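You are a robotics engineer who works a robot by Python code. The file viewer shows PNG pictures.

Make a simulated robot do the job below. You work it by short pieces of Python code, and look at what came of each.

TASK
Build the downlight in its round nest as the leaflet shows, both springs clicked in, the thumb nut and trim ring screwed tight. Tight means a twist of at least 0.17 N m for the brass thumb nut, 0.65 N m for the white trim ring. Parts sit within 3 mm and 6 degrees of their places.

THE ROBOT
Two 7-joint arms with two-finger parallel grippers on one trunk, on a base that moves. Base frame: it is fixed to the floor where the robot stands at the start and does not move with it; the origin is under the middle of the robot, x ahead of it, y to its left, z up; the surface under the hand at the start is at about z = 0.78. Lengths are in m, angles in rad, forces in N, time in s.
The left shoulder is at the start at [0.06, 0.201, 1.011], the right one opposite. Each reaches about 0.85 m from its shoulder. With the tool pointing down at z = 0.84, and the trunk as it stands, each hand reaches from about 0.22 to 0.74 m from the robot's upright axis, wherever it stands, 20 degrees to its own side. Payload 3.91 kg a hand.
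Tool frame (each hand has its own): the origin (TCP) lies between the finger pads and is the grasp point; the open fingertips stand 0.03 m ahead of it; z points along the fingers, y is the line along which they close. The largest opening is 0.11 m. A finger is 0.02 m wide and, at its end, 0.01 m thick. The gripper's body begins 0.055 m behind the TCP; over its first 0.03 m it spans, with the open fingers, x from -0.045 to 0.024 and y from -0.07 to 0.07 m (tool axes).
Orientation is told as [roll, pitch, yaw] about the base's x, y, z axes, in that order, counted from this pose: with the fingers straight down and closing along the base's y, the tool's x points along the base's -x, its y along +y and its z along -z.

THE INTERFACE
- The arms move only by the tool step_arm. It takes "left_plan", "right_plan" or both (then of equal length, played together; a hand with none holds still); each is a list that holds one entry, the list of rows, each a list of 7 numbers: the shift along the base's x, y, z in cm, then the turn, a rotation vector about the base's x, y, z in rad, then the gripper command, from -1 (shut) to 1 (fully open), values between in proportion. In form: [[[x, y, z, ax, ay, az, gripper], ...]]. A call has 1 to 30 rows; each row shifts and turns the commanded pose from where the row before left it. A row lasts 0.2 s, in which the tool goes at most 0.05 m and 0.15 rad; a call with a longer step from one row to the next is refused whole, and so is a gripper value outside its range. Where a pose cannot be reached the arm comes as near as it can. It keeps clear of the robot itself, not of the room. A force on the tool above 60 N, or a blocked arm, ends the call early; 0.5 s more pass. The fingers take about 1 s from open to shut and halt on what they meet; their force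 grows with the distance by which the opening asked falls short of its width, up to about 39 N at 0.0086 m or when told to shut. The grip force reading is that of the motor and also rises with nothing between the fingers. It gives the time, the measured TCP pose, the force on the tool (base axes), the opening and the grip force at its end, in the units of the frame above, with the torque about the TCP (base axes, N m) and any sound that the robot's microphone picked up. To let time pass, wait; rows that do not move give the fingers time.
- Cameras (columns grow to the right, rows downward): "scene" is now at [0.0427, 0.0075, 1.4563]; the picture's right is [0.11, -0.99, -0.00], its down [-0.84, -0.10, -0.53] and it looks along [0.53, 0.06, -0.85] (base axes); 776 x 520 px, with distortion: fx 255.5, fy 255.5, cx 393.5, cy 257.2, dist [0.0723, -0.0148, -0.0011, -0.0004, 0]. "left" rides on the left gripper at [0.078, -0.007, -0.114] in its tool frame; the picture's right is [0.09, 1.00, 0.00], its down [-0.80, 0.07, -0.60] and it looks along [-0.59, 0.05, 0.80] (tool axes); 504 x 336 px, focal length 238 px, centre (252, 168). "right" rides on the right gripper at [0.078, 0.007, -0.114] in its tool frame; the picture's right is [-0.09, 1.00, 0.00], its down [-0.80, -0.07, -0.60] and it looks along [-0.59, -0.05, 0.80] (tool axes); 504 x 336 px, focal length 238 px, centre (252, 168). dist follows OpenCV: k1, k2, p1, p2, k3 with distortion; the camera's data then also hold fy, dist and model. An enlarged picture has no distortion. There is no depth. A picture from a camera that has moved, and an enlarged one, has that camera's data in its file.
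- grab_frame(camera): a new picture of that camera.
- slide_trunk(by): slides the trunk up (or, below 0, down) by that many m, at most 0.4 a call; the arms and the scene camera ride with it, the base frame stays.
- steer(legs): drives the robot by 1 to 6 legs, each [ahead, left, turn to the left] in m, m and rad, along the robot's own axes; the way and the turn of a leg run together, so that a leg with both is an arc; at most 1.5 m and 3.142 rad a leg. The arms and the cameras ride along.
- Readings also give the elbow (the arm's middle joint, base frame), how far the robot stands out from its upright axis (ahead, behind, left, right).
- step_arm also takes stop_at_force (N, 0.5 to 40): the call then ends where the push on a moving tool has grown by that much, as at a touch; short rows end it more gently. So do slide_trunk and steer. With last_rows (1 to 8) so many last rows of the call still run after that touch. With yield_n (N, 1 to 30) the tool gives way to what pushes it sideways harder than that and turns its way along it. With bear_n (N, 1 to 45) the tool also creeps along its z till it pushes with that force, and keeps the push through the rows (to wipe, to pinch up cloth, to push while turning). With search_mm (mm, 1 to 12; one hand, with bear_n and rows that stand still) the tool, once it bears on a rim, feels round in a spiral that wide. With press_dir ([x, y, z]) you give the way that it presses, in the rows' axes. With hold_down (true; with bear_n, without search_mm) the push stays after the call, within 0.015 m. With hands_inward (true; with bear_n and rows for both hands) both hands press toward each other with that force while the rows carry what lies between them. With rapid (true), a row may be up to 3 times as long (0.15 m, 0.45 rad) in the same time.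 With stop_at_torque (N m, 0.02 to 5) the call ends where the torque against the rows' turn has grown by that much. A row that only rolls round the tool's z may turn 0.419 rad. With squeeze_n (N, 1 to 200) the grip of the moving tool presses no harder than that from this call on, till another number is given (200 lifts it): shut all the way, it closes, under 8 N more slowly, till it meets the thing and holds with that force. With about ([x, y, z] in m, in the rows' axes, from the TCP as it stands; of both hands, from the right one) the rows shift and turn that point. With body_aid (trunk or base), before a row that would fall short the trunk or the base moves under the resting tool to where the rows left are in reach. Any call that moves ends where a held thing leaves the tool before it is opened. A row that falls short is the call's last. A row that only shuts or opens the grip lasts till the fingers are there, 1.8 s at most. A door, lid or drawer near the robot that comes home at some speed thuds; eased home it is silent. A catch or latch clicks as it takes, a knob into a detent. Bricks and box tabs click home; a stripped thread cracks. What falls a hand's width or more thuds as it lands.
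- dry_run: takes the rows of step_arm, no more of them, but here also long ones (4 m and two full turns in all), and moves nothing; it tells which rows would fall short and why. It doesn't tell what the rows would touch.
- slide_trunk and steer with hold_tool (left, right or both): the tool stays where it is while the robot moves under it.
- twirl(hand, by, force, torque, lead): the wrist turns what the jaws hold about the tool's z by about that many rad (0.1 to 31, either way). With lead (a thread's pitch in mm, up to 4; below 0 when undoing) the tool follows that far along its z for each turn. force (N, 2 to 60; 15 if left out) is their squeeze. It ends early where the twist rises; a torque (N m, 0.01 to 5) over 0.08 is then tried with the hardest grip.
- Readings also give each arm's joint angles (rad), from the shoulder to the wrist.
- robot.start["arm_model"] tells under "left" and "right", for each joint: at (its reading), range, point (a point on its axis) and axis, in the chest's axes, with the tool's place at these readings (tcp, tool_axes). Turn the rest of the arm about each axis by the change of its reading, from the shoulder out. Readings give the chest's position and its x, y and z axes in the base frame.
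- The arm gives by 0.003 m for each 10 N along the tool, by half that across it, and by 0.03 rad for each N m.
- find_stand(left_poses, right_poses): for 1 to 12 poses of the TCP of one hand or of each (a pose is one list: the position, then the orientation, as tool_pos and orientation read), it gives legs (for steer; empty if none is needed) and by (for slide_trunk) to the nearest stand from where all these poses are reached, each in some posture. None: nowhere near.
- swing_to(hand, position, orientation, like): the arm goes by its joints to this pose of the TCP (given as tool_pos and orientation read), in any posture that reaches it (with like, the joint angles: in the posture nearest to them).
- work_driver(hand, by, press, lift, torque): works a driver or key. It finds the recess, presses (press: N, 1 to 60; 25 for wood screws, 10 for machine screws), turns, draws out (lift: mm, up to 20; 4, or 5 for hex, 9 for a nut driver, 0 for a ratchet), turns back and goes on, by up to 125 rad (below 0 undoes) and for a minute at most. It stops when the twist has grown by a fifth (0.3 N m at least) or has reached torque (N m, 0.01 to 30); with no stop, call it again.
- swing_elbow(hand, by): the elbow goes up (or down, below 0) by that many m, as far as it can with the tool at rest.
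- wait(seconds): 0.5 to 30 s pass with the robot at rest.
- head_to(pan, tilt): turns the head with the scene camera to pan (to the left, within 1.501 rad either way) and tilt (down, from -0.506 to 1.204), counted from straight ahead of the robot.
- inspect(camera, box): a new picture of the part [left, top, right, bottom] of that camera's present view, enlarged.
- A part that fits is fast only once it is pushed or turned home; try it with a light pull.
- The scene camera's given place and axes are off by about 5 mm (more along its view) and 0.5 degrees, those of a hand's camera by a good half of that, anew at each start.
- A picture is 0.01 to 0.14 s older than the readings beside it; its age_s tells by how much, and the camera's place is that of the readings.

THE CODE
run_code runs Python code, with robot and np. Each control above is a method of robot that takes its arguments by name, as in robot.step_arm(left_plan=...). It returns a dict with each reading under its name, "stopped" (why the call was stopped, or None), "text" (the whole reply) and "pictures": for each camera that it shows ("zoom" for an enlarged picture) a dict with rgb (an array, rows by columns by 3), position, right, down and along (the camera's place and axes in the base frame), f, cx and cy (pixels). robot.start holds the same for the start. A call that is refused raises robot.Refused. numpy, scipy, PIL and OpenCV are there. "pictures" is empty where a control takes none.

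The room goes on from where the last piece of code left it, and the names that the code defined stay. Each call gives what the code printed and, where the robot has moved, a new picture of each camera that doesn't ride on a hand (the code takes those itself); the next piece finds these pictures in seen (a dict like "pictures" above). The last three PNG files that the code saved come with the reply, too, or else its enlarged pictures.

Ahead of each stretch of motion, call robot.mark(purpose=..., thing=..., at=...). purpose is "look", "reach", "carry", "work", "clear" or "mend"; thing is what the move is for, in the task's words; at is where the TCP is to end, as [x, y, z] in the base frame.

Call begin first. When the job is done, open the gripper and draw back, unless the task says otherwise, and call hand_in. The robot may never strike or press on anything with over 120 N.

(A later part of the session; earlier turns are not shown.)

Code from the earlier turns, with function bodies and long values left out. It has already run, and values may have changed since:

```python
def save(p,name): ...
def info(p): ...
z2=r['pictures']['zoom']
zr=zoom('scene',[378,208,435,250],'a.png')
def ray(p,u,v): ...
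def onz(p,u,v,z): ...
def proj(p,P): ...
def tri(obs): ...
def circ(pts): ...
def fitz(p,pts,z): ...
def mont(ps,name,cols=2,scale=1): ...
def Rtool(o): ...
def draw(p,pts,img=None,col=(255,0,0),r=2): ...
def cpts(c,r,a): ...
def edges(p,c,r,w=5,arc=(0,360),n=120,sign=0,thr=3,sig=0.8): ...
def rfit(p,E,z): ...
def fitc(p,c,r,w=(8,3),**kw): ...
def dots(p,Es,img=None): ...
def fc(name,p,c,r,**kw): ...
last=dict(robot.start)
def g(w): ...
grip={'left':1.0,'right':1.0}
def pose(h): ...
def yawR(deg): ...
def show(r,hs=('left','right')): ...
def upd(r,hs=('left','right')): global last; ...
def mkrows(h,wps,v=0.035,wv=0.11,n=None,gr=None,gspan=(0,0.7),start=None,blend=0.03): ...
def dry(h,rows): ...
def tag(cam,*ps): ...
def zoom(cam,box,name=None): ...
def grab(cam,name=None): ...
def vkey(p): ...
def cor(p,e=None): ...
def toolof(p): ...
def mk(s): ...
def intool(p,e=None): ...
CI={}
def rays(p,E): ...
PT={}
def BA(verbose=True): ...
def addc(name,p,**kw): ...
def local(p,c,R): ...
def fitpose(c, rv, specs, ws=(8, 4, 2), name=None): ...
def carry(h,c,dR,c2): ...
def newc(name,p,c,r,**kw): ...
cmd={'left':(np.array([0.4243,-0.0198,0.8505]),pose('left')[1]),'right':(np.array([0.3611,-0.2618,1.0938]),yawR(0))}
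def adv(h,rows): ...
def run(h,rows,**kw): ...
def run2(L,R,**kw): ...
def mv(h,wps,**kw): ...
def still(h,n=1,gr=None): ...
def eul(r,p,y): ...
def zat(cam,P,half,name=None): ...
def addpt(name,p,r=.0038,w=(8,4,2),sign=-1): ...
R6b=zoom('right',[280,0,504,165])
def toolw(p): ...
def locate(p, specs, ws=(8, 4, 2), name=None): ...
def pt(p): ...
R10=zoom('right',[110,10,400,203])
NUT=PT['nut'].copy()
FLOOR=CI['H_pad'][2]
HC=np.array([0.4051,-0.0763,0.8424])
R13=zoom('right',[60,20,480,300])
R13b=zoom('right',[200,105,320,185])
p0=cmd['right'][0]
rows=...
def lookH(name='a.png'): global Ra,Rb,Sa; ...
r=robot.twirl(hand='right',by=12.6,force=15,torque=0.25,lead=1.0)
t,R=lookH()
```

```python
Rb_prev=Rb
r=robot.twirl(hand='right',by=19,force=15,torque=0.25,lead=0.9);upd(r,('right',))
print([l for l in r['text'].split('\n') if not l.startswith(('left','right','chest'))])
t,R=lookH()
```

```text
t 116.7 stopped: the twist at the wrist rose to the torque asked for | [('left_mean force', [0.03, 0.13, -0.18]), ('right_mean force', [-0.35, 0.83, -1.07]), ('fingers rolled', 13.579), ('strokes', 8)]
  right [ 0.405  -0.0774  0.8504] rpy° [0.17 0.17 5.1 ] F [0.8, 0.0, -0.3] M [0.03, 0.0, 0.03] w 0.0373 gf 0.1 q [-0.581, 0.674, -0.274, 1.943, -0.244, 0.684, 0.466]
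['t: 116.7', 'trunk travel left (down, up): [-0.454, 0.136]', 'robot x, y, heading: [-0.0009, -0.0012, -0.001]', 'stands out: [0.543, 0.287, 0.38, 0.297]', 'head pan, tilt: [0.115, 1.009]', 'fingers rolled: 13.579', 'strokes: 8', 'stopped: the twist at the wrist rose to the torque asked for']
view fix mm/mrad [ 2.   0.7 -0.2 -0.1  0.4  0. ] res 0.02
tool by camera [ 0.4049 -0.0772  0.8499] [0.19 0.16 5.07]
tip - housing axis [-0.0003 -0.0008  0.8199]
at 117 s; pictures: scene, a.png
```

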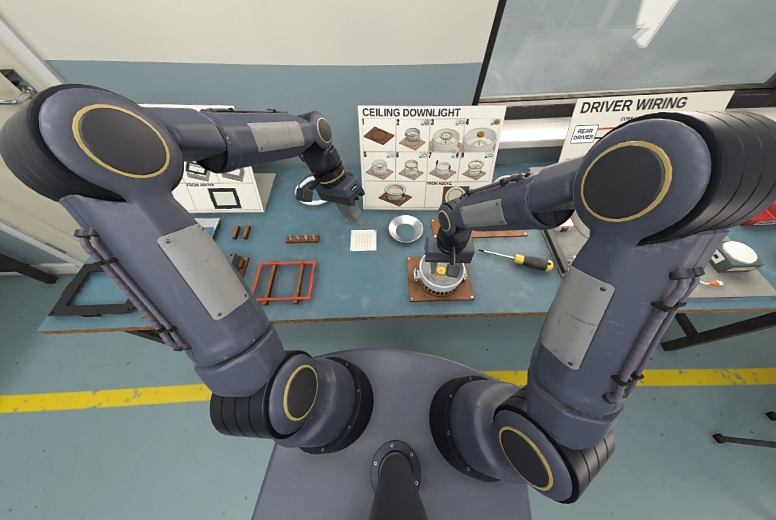

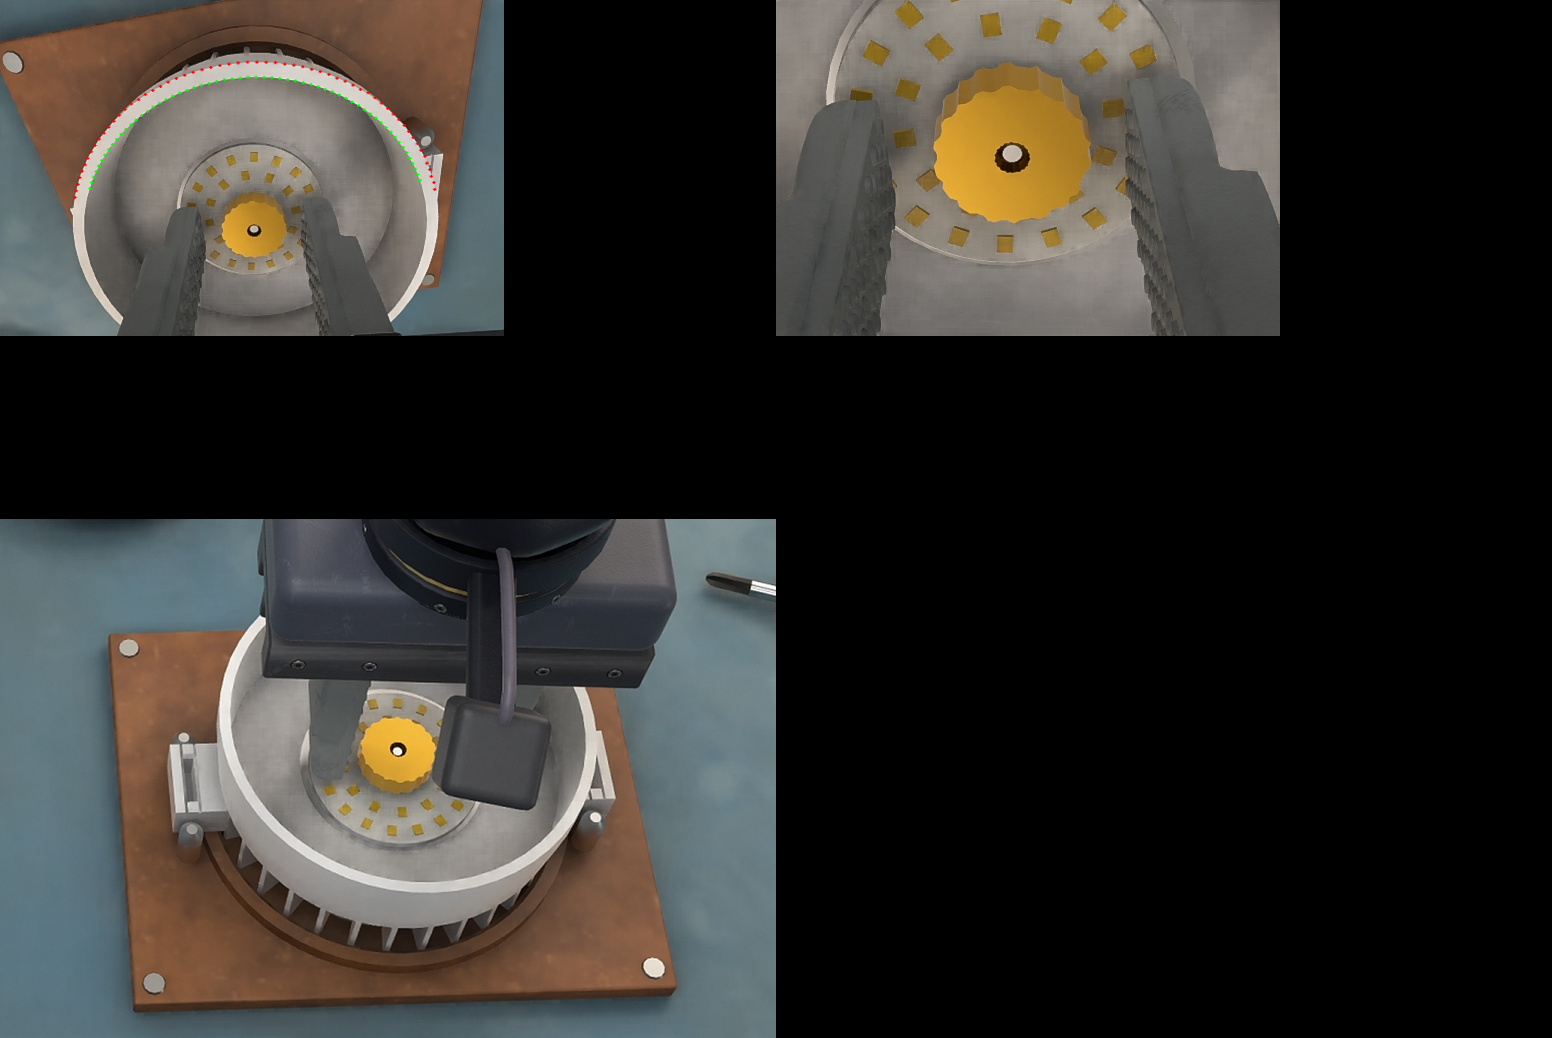

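```python
TZ=0.7785
print('driver box',[onz(cor(z2),u,v,TZ) for u,v in [(184,208),(209,205)]],[onz(cor(z2),u,v,TZ+.022) for u,v in [(178,146),(203,144),(181,195),(208,192)]])
print('square',[onz(cor(z2),u,v,TZ) for u,v in [(196,230),(268,228),(268,288),(193,289)]])
print('screws',[onz(cor(z2),u,v,TZ) for u,v in [(17,269),(107,266)]])
print('leaflet foot',[onz(cor(z2),u,v,TZ) for u,v in [(232,173),(576,176)]])
RC=CI['r_out'][:3].copy();print(CI['r_out'],CI['r_in'])
print('rim inner',fitc(cor(zr),RC,.0538,sign=0,w=(3,2))[:2], fitc(cor(R6b),RC,.0538,sign=0,w=(3,2))[:2])
print('floor',fitc(cor(R10),[HC[0],HC[1],FLOOR],.056,sign=0,w=(5,3),arc=(100,260),thr=.5)[:2])
locate(Sa,[(PT[k],.0035,-1,(0,360)) for k in('nNL','nNR','nFL')],ws=(4,2))
c=fitc(cor(Sa),HC,.061,sign=-1,w=(5,2),arc=(70,290));print('housing',c[:2]);HC=c[0]
al=np.radians(50);psi=15
e=yawR(psi).apply([0,1,0]);Z=np.array([0,0,1.])
u_=-np.sin(al)*e-np.cos(al)*Z;n_=-np.cos(al)*e+np.sin(al)*Z
G=np.array([RC[0],RC[1],TZ])+0.0667*e+0.033*Z;RG=eul(-50,0,psi);print(G)
cmd['right']=(t,R);grip['right']=g(0.0373)
L=mv('left',[(G-0.06*u_,RG),(G-0.022*u_,RG)],v=0.025,gr=g(0.014))
dry('left',L)
dry('left',mv('left',[(G,RG),(G+[0,0,.12],eul(-38,0,psi)),([HC[0]-.017,HC[1]+.065,.94],eul(-38,0,psi)),([HC[0]-.017,HC[1]+.065,.865],eul(-38,0,psi))]))
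```

```text
driver box [array([0.5806, 0.236 , 0.7785]), array([0.5887, 0.2072, 0.7785])] [array([0.6584, 0.2571, 0.8005]), array([0.6653, 0.2273, 0.8005]), array([0.5819, 0.2363, 0.8005]), array([0.5901, 0.2059, 0.8005])]
square [array([0.5497, 0.2149, 0.7785]), array([0.5626, 0.1316, 0.7785]), array([0.4793, 0.1185, 0.7785]), array([0.4681, 0.201 , 0.7785])]
screws [array([0.471 , 0.4044, 0.7785]), array([0.4872, 0.3044, 0.7785])]
leaflet foot [array([0.6423, 0.1891, 0.7785]), array([ 0.6875, -0.2324,  0.7785])]
[0.5667 0.0359 0.7933 0.0556] [0.5667 0.0359 0.7788 0.0319]
rim inner (array([0.5667, 0.0359, 0.7933]), np.float64(0.053435233402078036)) (array([0.5667, 0.0359, 0.7933]), np.float64(0.0534277398384164))
floor (array([ 0.4044, -0.0767,  0.8103]), np.float64(0.055800167864016925))
view fix mm/mrad [ 0.2 -0.   0.3  0.1 -0.  -0.5] res 0.06
housing (array([ 0.4055, -0.0774,  0.8424]), np.float64(0.061005837471748384))
[0.5495 0.1003 0.8115]
every row is in reach
every row is in reach
at 117 s; pictures: scene
```

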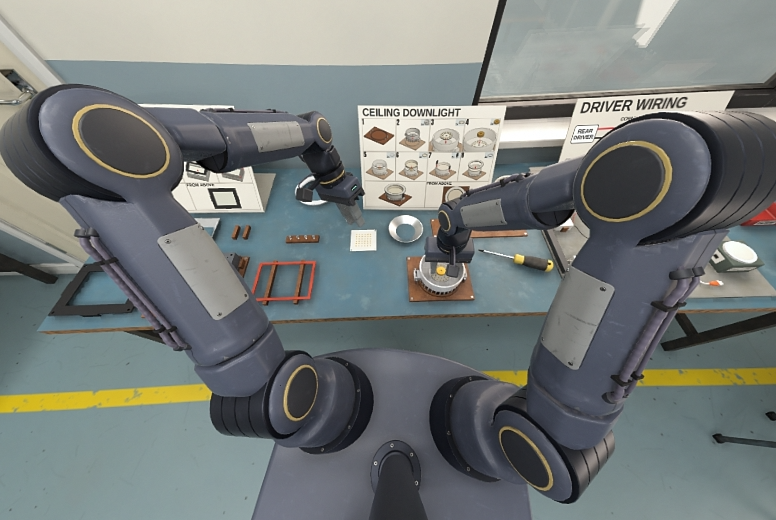

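```python
Rr=mv('right',[(cmd['right'][0]+[0,0,0.075],None),([0.43,-0.30,0.97],yawR(30))],v=0.03)
L=mv('left',[(G-0.07*u_,RG),(G-0.022*u_,RG)],v=0.022,gr=g(0.014),wv=0.08)
robot.mark(purpose='reach',thing='reflector',at=list(map(float,G)))
r=run2(L,Rr)
L14=grab('left');L14a=zoom('left',[90,30,330,190]);S14=zoom('scene',[335,195,435,262]);R14=grab('right')
mont([L14,L14a,R14],'a.png');save(S14,'b.png')
```

```text
t 120.4 stopped: None | [("left joints allow a turn about the tool's z of", [3.665, -3.84]), ("right joints allow a turn about the tool's z of", [4.712, -2.618])]
  left [0.5435 0.1162 0.8274] rpy° [-50.13  -0.34  14.73] F [-0.5, 0.5, 0.5] M [-0.02, -0.05, 0.0] w 0.0153 gf 0.0 q [0.389, 0.883, 0.304, 1.62, 0.531, 0.62, -0.419]
  right [ 0.4307 -0.3002  0.9702] rpy° [ 0.06  0.06 30.25] F [0.5, -0.2, 0.0] M [-0.02, 0.0, 0.01] w 0.0373 gf 0.1 q [-0.159, 0.276, -0.312, 1.759, -0.297, 1.086, -0.532]
   cmd [0.5451 0.1166 0.8256] [-50.   0.  15.]
   cmd [ 0.43 -0.3   0.97] [ 0. -0. 30.]
at 120 s; pictures: scene, a.png, b.png
```

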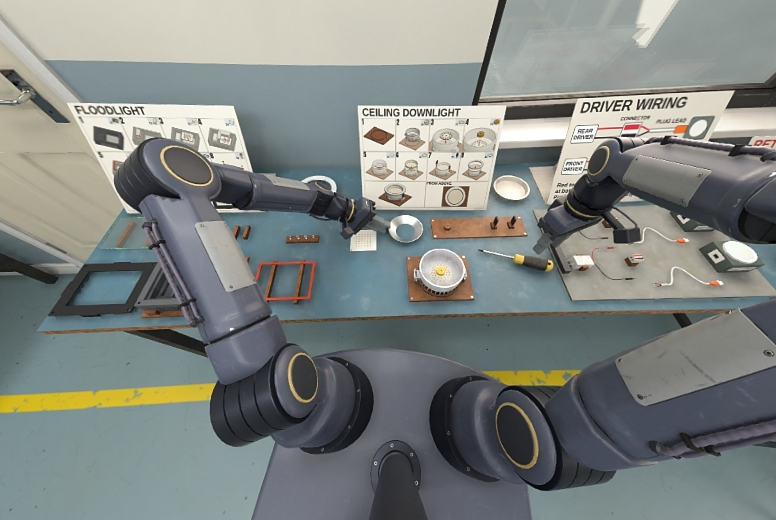

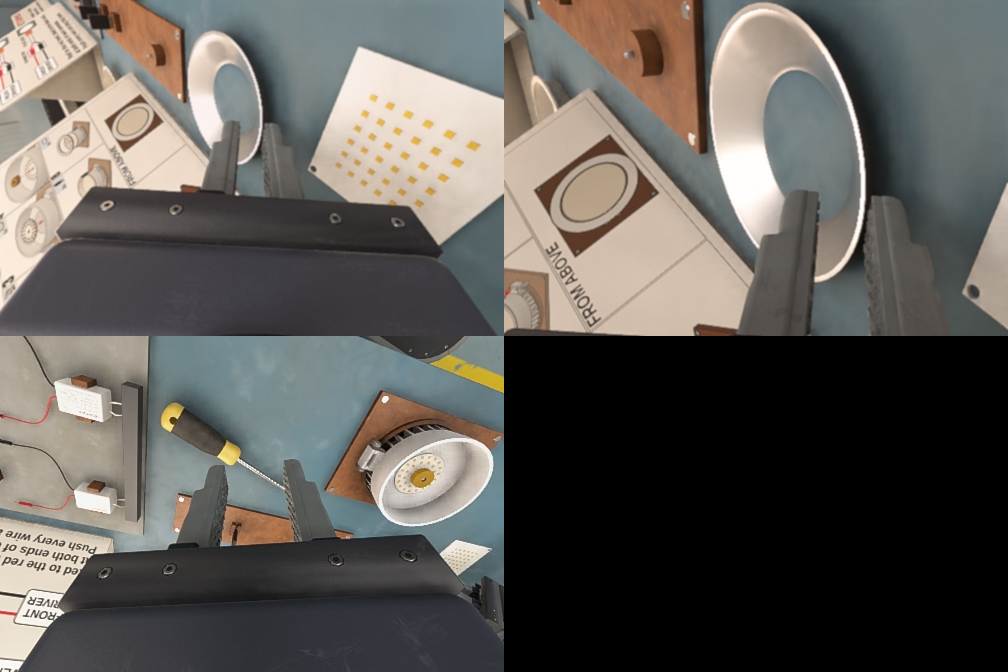

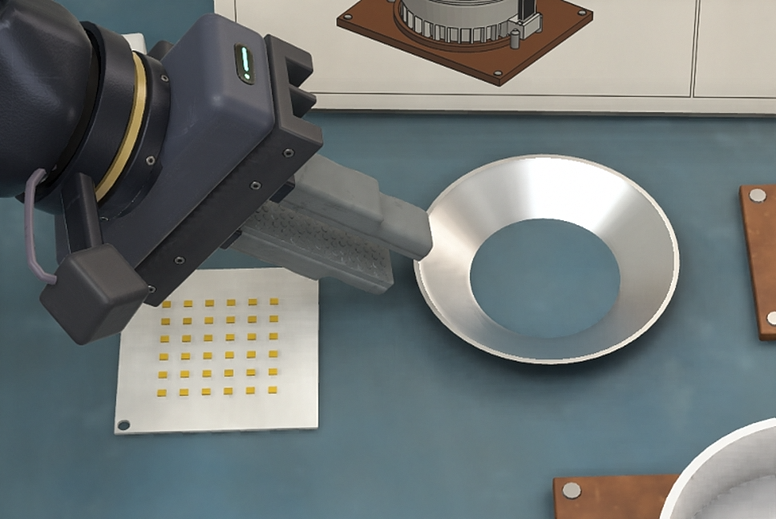

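```python
def lookRefl(name='a.png'):
    global La
    La=zoom('left',[120,20,360,180])
    im=locate(La,[(RC,.0556,-1,(100,350)),(CI['r_in'][:3],.0319,1,(200,330))],ws=(6,3,2));t,R=pt(La)
    w=last['left_gripper_width']
    P=t+R.apply([0,w/2,-.03])-[RC[0],RC[1],TZ];tg=np.cross(e,Z)
    A=np.array([.0556,RC[2]-TZ]);d=A-[P@e,P[2]]
    print('lower pad tip r,z,tang',np.round([P@e*1e3,P[2]*1e3,P@tg*1e3],1),'overlap',round((d[0]*np.sin(al)+d[1]*np.cos(al))*1e3,1),'gap',round((-d[0]*np.cos(al)+d[1]*np.sin(al))*1e3,1))
    mont([im,zoom('scene',[365,205,430,250])],name)
    return t,R,P
t,R,P=lookRefl()
Pw=0.0487*e+0.0082*Z
d=Pw-P;print(d)
rows=mv('left',[(cmd['left'][0]+d-0.012*u_-0.0005*n_,None),(cmd['left'][0]+d,None)],v=0.005,blend=.003)
r=run('left',rows,stop_at_force=4)
t,R,P=lookRefl('b.png')
```

```text
view fix mm/mrad [ 0.8  0.6  1.  -0.7  0.4  0.7] res 0.08
tool by camera [0.5436 0.1155 0.826 ] [-50.01  -0.23  14.78]
lower pad tip r,z,tang [64.8 22.4 -1.7] overlap -11.9 gap 0.1
[ 0.0058 -0.0151 -0.0142]
t 122.1 stopped: None | [("left joints allow a turn about the tool's z of", [3.665, -3.84])]
  left [0.5502 0.1024 0.8139] rpy° [-50.13  -0.34  14.73] F [0.4, 0.1, 1.8] M [-0.01, -0.04, 0.01] w 0.015 gf 0.0 q [0.37, 0.934, 0.309, 1.599, 0.534, 0.585, -0.424]
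   cmd [0.5509 0.1015 0.8115] [-50.   0.  15.]
view fix mm/mrad [ 0.6  0.1  1.4 -0.5  0.7  0.9] res 0.1
tool by camera [0.5487 0.1016 0.812 ] [-50.05  -0.22  14.78]
lower pad tip r,z,tang [49.9  8.5 -0.4] overlap 8.4 gap 1.2
at 122 s; pictures: scene, a.png, b.png
```

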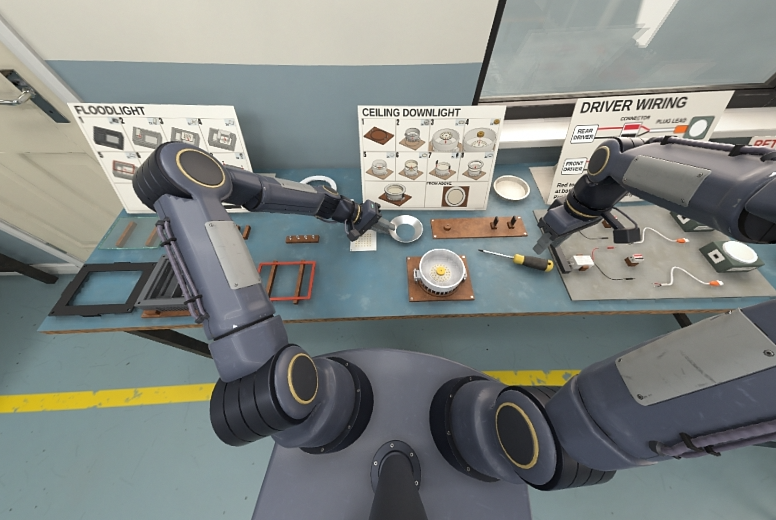

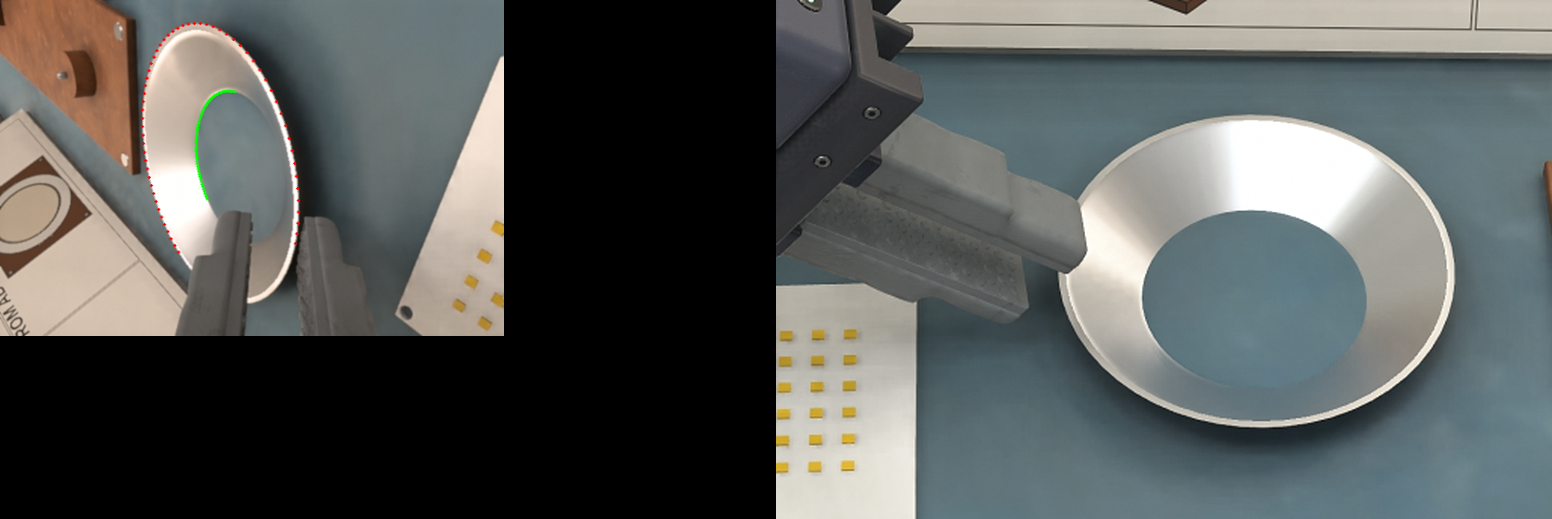

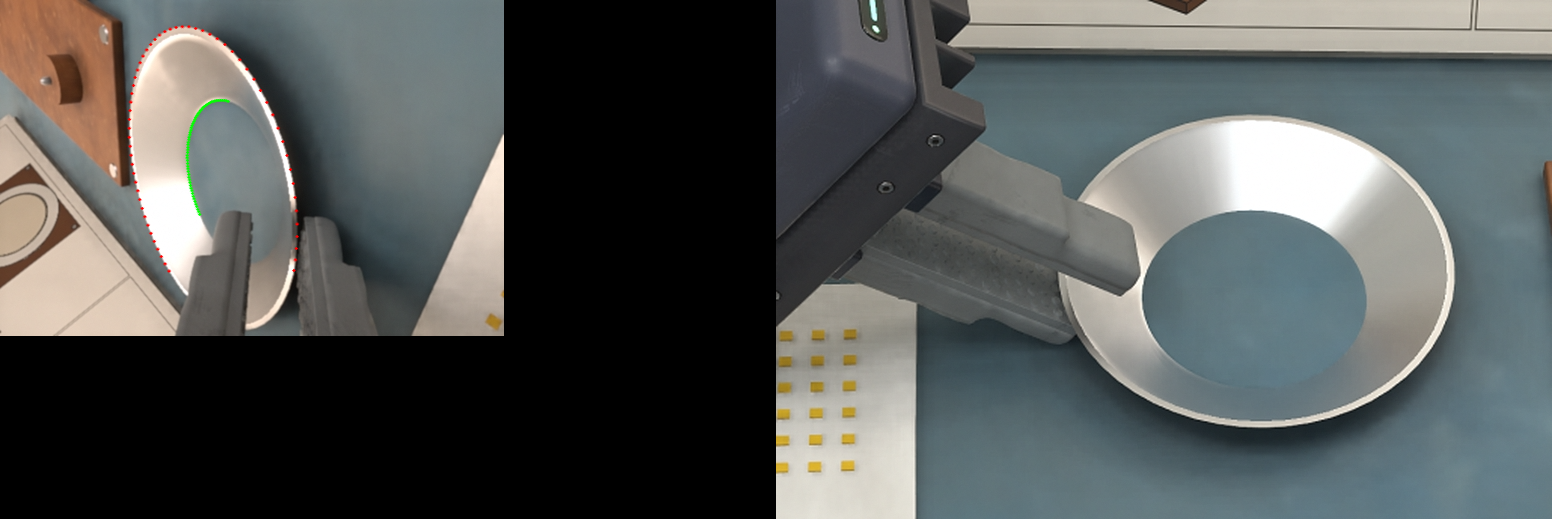

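```python
d=-0.2*e
r=run('left',[[d[0],d[1],0,0,0,0,grip['left']]]+still('left',1,-1),squeeze_n=200)
La=zoom('left',[120,20,360,180]);Sb=zoom('scene',[365,205,430,250]);mont([La,Sb],'a.png')
rc,rR=fitpose(RC-0.003*e+[0,0,.002],np.radians(3)*np.cross(e,Z),[(La,.0556,0,-1,(170,350)),(Sb,.0556,0,-1,(150,420))],ws=(12,6,3),name='b.png')
```

```text
t 122.9 stopped: None | [("left joints allow a turn about the tool's z of", [3.665, -3.84])]
  left [0.5489 0.0991 0.8131] rpy° [-50.42  -0.23  14.67] F [-0.6, 0.9, 2.5] M [-0.28, -0.08, -0.04] w 0.0008 gf 39.2 q [0.368, 0.939, 0.312, 1.593, 0.536, 0.585, -0.424]
   cmd [0.5514 0.0995 0.8115] [-50.   0.  15.]
centre [0.5676 0.0306 0.7958] tilt° [2.78 0.56] med res mm 0.09
at 123 s; pictures: scene, a.png, b.png
```

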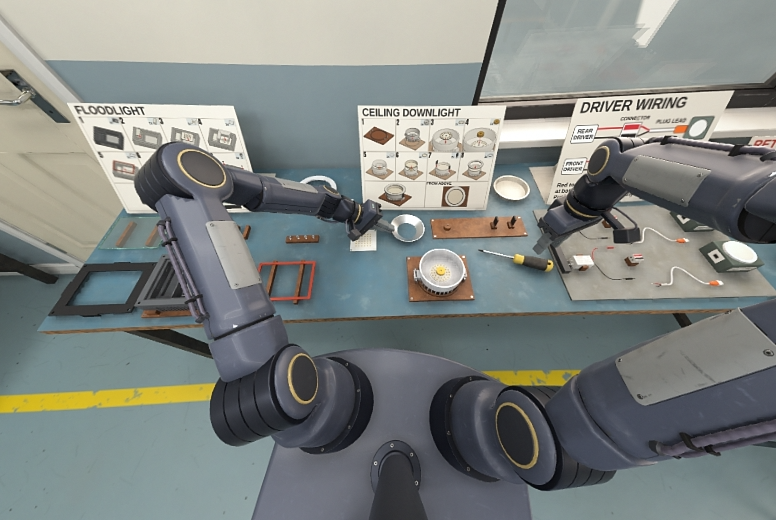

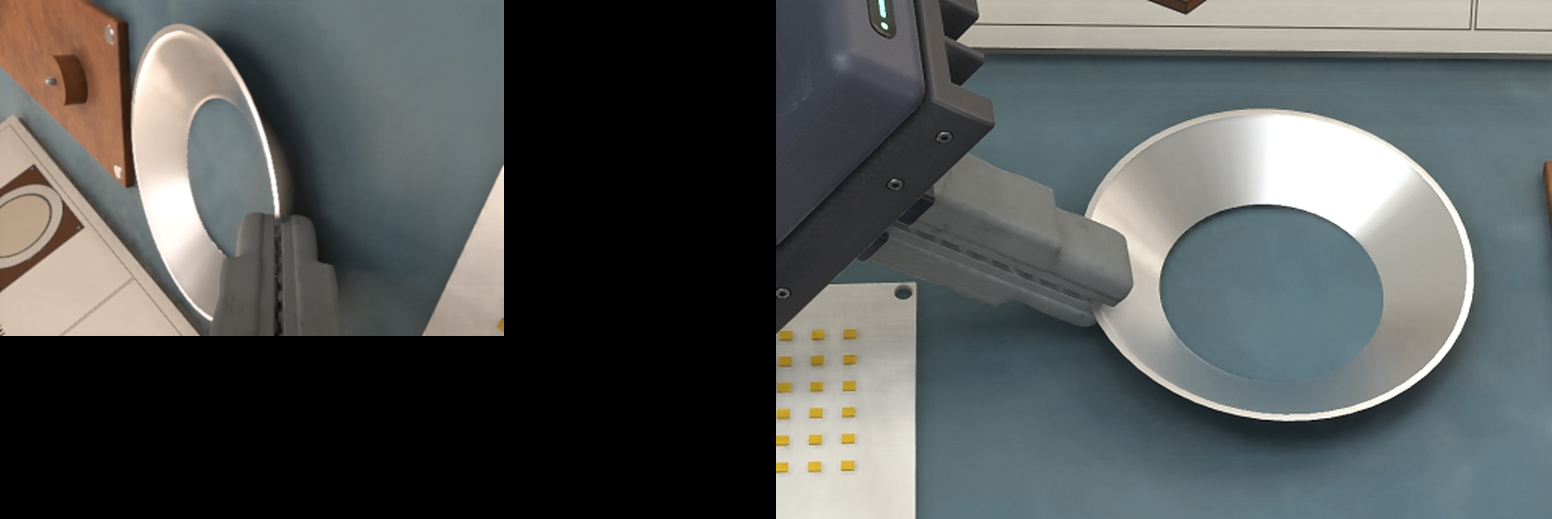

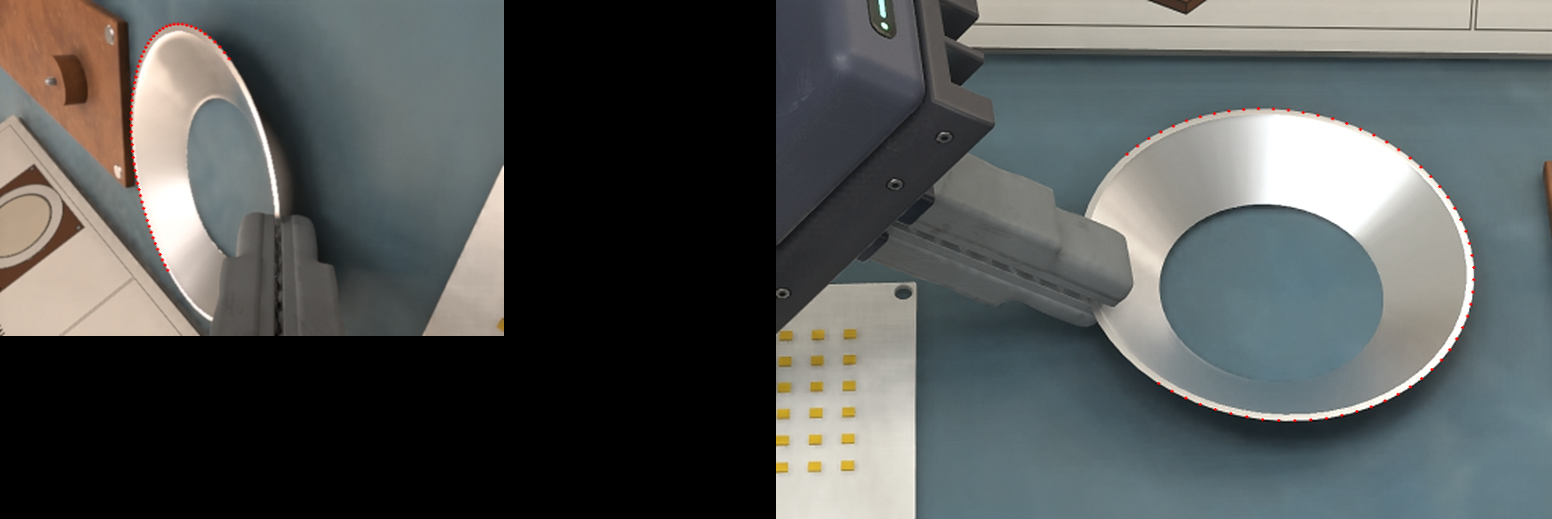

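```python
T=np.array([HC[0],HC[1],0.9125])+0.0627*e
robot.mark(purpose='carry',thing='reflector',at=[T[0],T[1],0.871])
p0=cmd['left'][0]
rows=mv('left',[(p0+[0,0,0.05],None),(p0+[-0.02,-0.015,0.12],eul(-45,0,psi)),(T+[0,0,0.02],eul(-37.6,0,psi)),(T,None)],v=0.022,blend=0.02)
dry('left',rows)
r=run('left',rows)
def look3(name='a.png'):
    global La,Sb,Ra
    La=zoom('left',[110,0,400,193]);Sb=zoom('scene',[385,228,490,305]);Ra=zoom('right',[300,45,504,200])
    mont([La,Ra,Sb],name)
look3()
```

```text
every row is in reach
t 126.6 stopped: None | [("left joints allow a turn about the tool's z of", [4.712, -3.491])]
  left [ 0.3866 -0.016   0.9138] rpy° [-37.87  -0.17  15.01] F [-0.4, 0.0, 0.6] M [0.0, 0.01, 0.02] w 0.0006 gf 38.9 q [-0.213, 0.489, 0.19, 2.135, 0.431, 0.291, 0.201]
   cmd [ 0.3893 -0.0168  0.9125] [-37.6   0.   15. ]
at 127 s; pictures: scene, a.png
```

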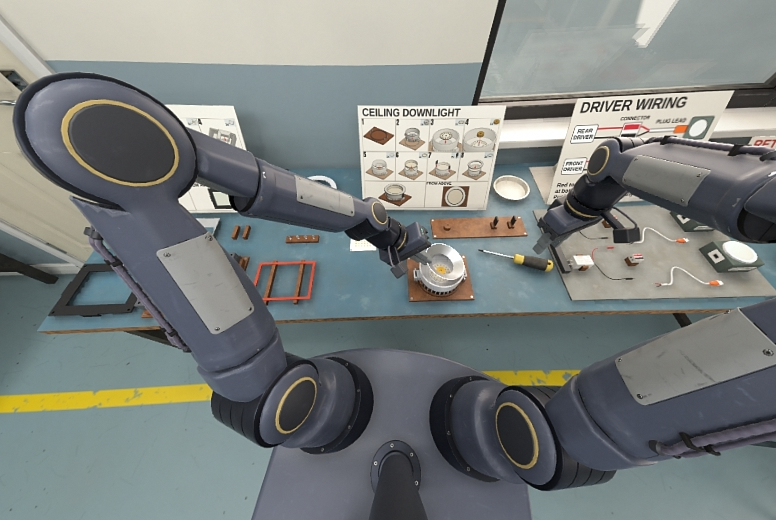

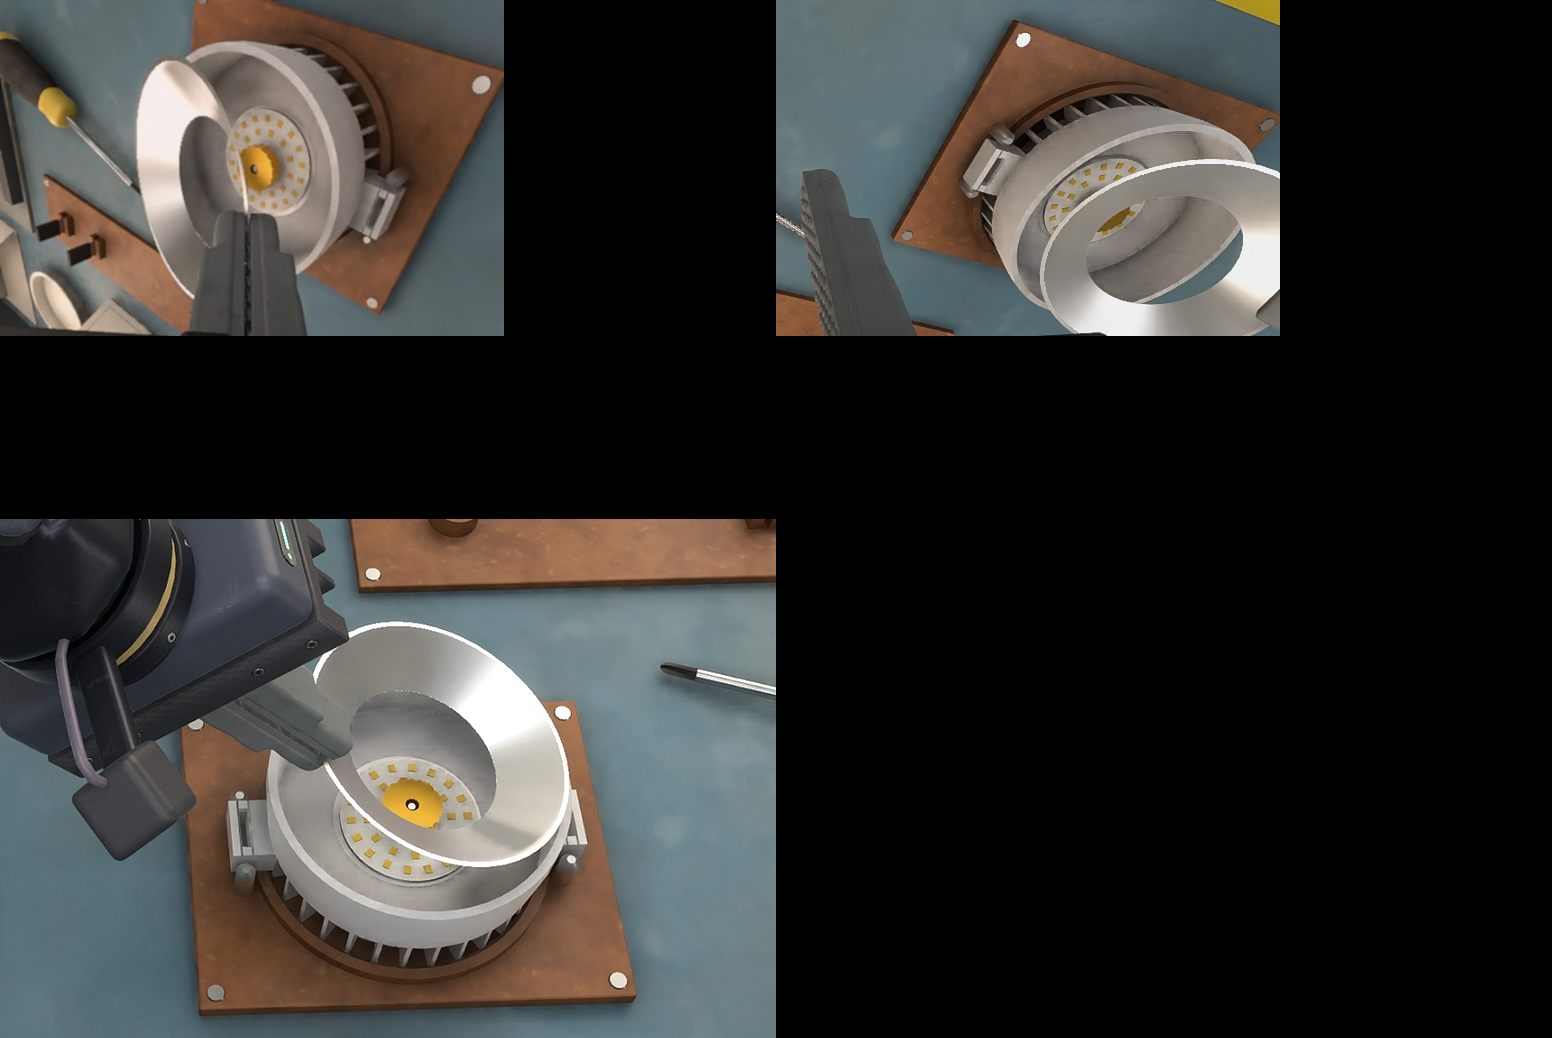

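```python
def bolts(*ks): return [(PT[k],.0035,-1,(0,360)) for k in ks]
def loc3():
    locate(La,bolts('nNL','nFL'),ws=(6,3,2));locate(Sb,bolts('nNL','nNR','nFR'),ws=(4,2));locate(Ra,bolts('nNL','nNR','nFR'),ws=(6,3,2))
loc3();t,R=pt(La)
print('housing',fitc(cor(Sb),HC,.061,sign=-1,w=(3,2),arc=(90,220))[:2])
tg=np.cross(e,Z)
rc,rR=fitpose(t-0.0647*e-0.0339*Z,np.radians(19)*tg,[(La,.0556,0,-1,(200,350)),(Sb,.0556,0,-1,(140,420)),(Ra,.0556,0,-1,(160,290))],ws=(14,7,3),name='b.png')
rv=rR.as_rotvec();print('offset r,tang',(rc-HC)@e*1e3,(rc-HC)@tg*1e3,'beta',np.degrees(rv@tg),'side tilt',np.degrees(rv@e))
A_=rc+rR.apply(.0556*e);print('gripped rim point in tool',R.inv().apply(A_-t))
```

```text
view fix mm/mrad [ 0.2 -0.1 -0.8 -0.3  0.4 -0.4] res 0.01
view fix mm/mrad [ 0.2  0.2  0.4 -0.2  0.1 -0.5] res 0.08
view fix mm/mrad [ 0.2  1.3  0.1 -0.9  0.5 -0.2] res 0.11
tool by camera [ 0.3866 -0.0163  0.914 ] [-37.74  -0.04  15.23]
housing (array([ 0.4056, -0.0774,  0.8424]), np.float64(0.0611659129790595))
centre [ 0.4044 -0.0795  0.8787] tilt° [18.57  3.96] med res mm 0.24
offset r,tang -1.7616568778235588 -1.567400427695086 beta 18.962965702235852 side tilt -0.9767423892237072
gripped rim point in tool [ 0.0006  0.0002 -0.0216]
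at 127 s; pictures: b.png
```

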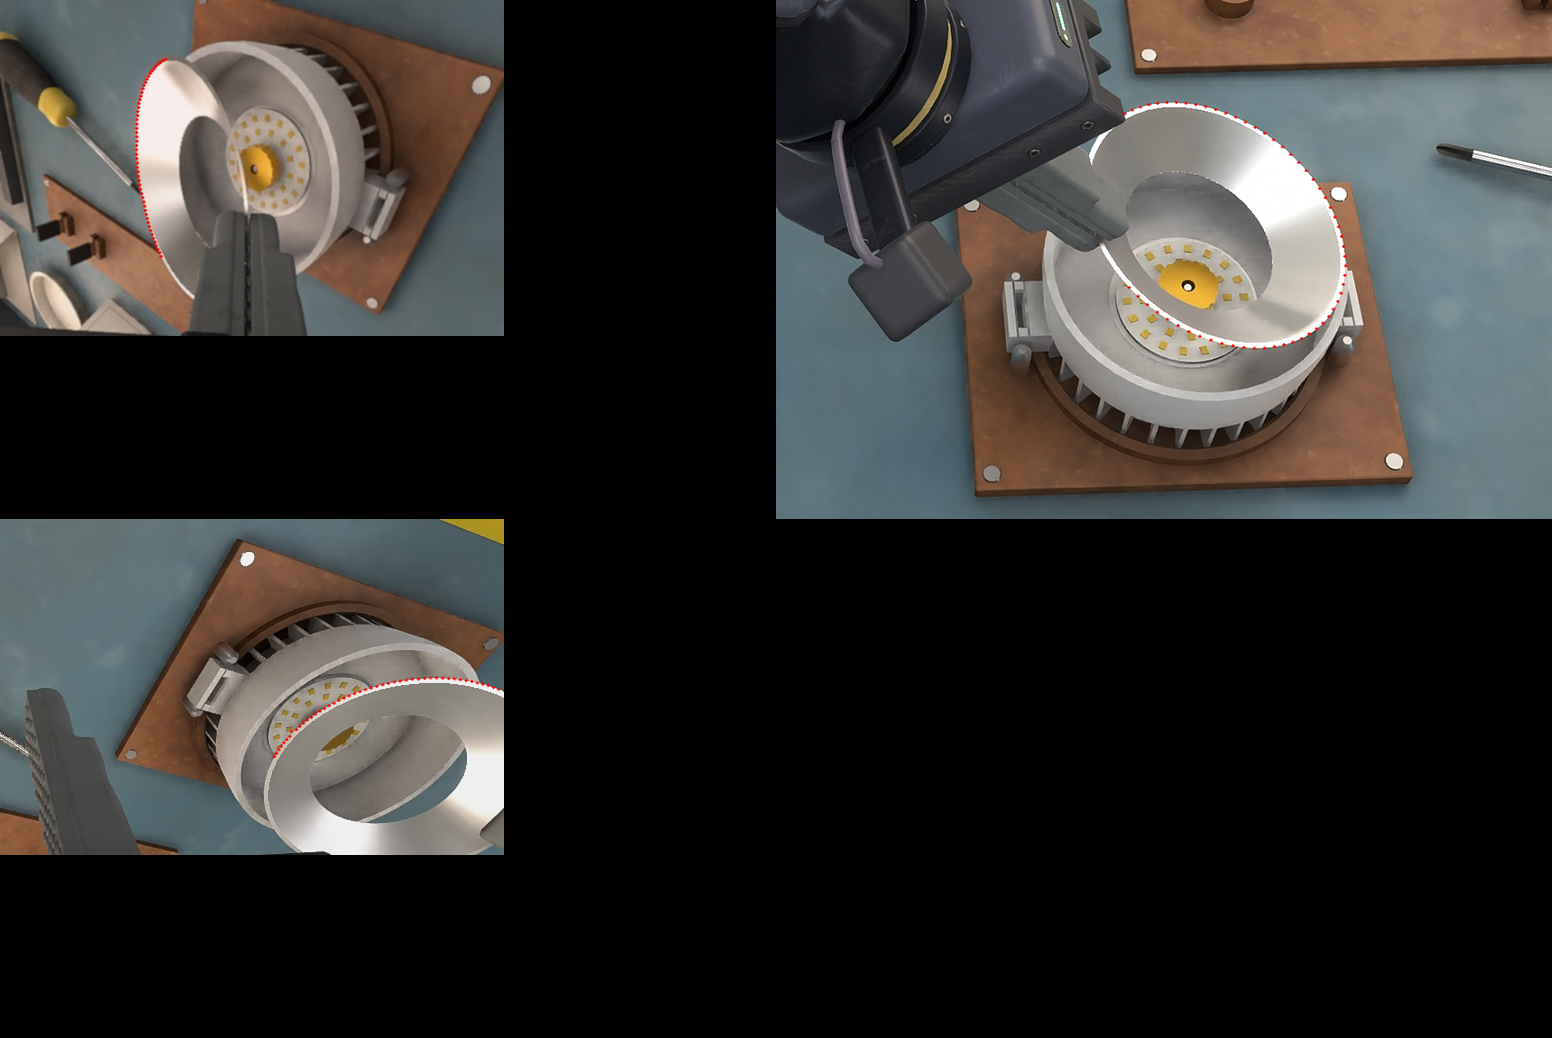

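```python
def fitrefl(c0,R0_):
    global rc,rR,t,R
    look3();loc3();t,R=pt(La)
    rc,rR=fitpose(c0,R0_.as_rotvec(),[(La,.0556,0,-1,(200,350)),(Sb,.0556,0,-1,(280,420)),(Sb,.0556,0,-1,(130,170)),(Ra,.0556,0,-1,(130,200))],ws=(5,3,2),name='b.png')
    rv=rR.as_rotvec();print('offset r,tang',(rc-HC)@e*1e3,(rc-HC)@tg*1e3,'beta',np.degrees(rv@tg),'side tilt',np.degrees(rv@e))
    c2=t+R.apply(rc_tool);print('by tool: offset r,tang,z',(c2-HC)@e*1e3,(c2-HC)@tg*1e3,c2[2])
rc_tool=R.inv().apply(rc-t)
d=0.0016*tg+0.0005*e
p0=cmd['left'][0]
rows=mv('left',[(p0+d-0.01*Z,None),(p0+d-0.032*Z,None)],v=0.005,blend=0.003)
r=run('left',rows,stop_at_force=3)
fitrefl(rc+d-0.032*Z,rR)
```

```text
t 128.7 stopped: None | [("left joints allow a turn about the tool's z of", [4.712, -3.665])]
  left [ 0.3874 -0.0148  0.8823] rpy° [-37.87  -0.17  15.01] F [0.0, 0.3, -0.4] M [-0.05, 0.01, 0.0] w 0.0006 gf 38.3 q [-0.117, 0.586, 0.257, 2.15, 0.445, 0.188, 0.117]
   cmd [ 0.3907 -0.0159  0.8805] [-37.6   0.   15. ]
view fix mm/mrad [ 0.4  0.5  0.7 -0.6  0.7 -0.8] res 0.07
view fix mm/mrad [ 0.2  0.2  0.3 -0.2  0.  -0.5] res 0.08
view fix mm/mrad [ 0.1  1.4  0.2 -1.   0.7 -0.3] res 0.11
tool by camera [ 0.3877 -0.0149  0.882 ] [-37.67  -0.02  15.15]
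centre [ 0.4055 -0.0782  0.8464] tilt° [18.4   3.95] med res mm 0.16
offset r,tang -0.7743998074136326 -0.22979798804453874 beta 18.798678766092028 side tilt -0.9479825660728877
by tool: offset r,tang,z -0.6724656002411219 -0.23248264873930216 0.8466552749660592
at 129 s; pictures: scene, a.png, b.png
```

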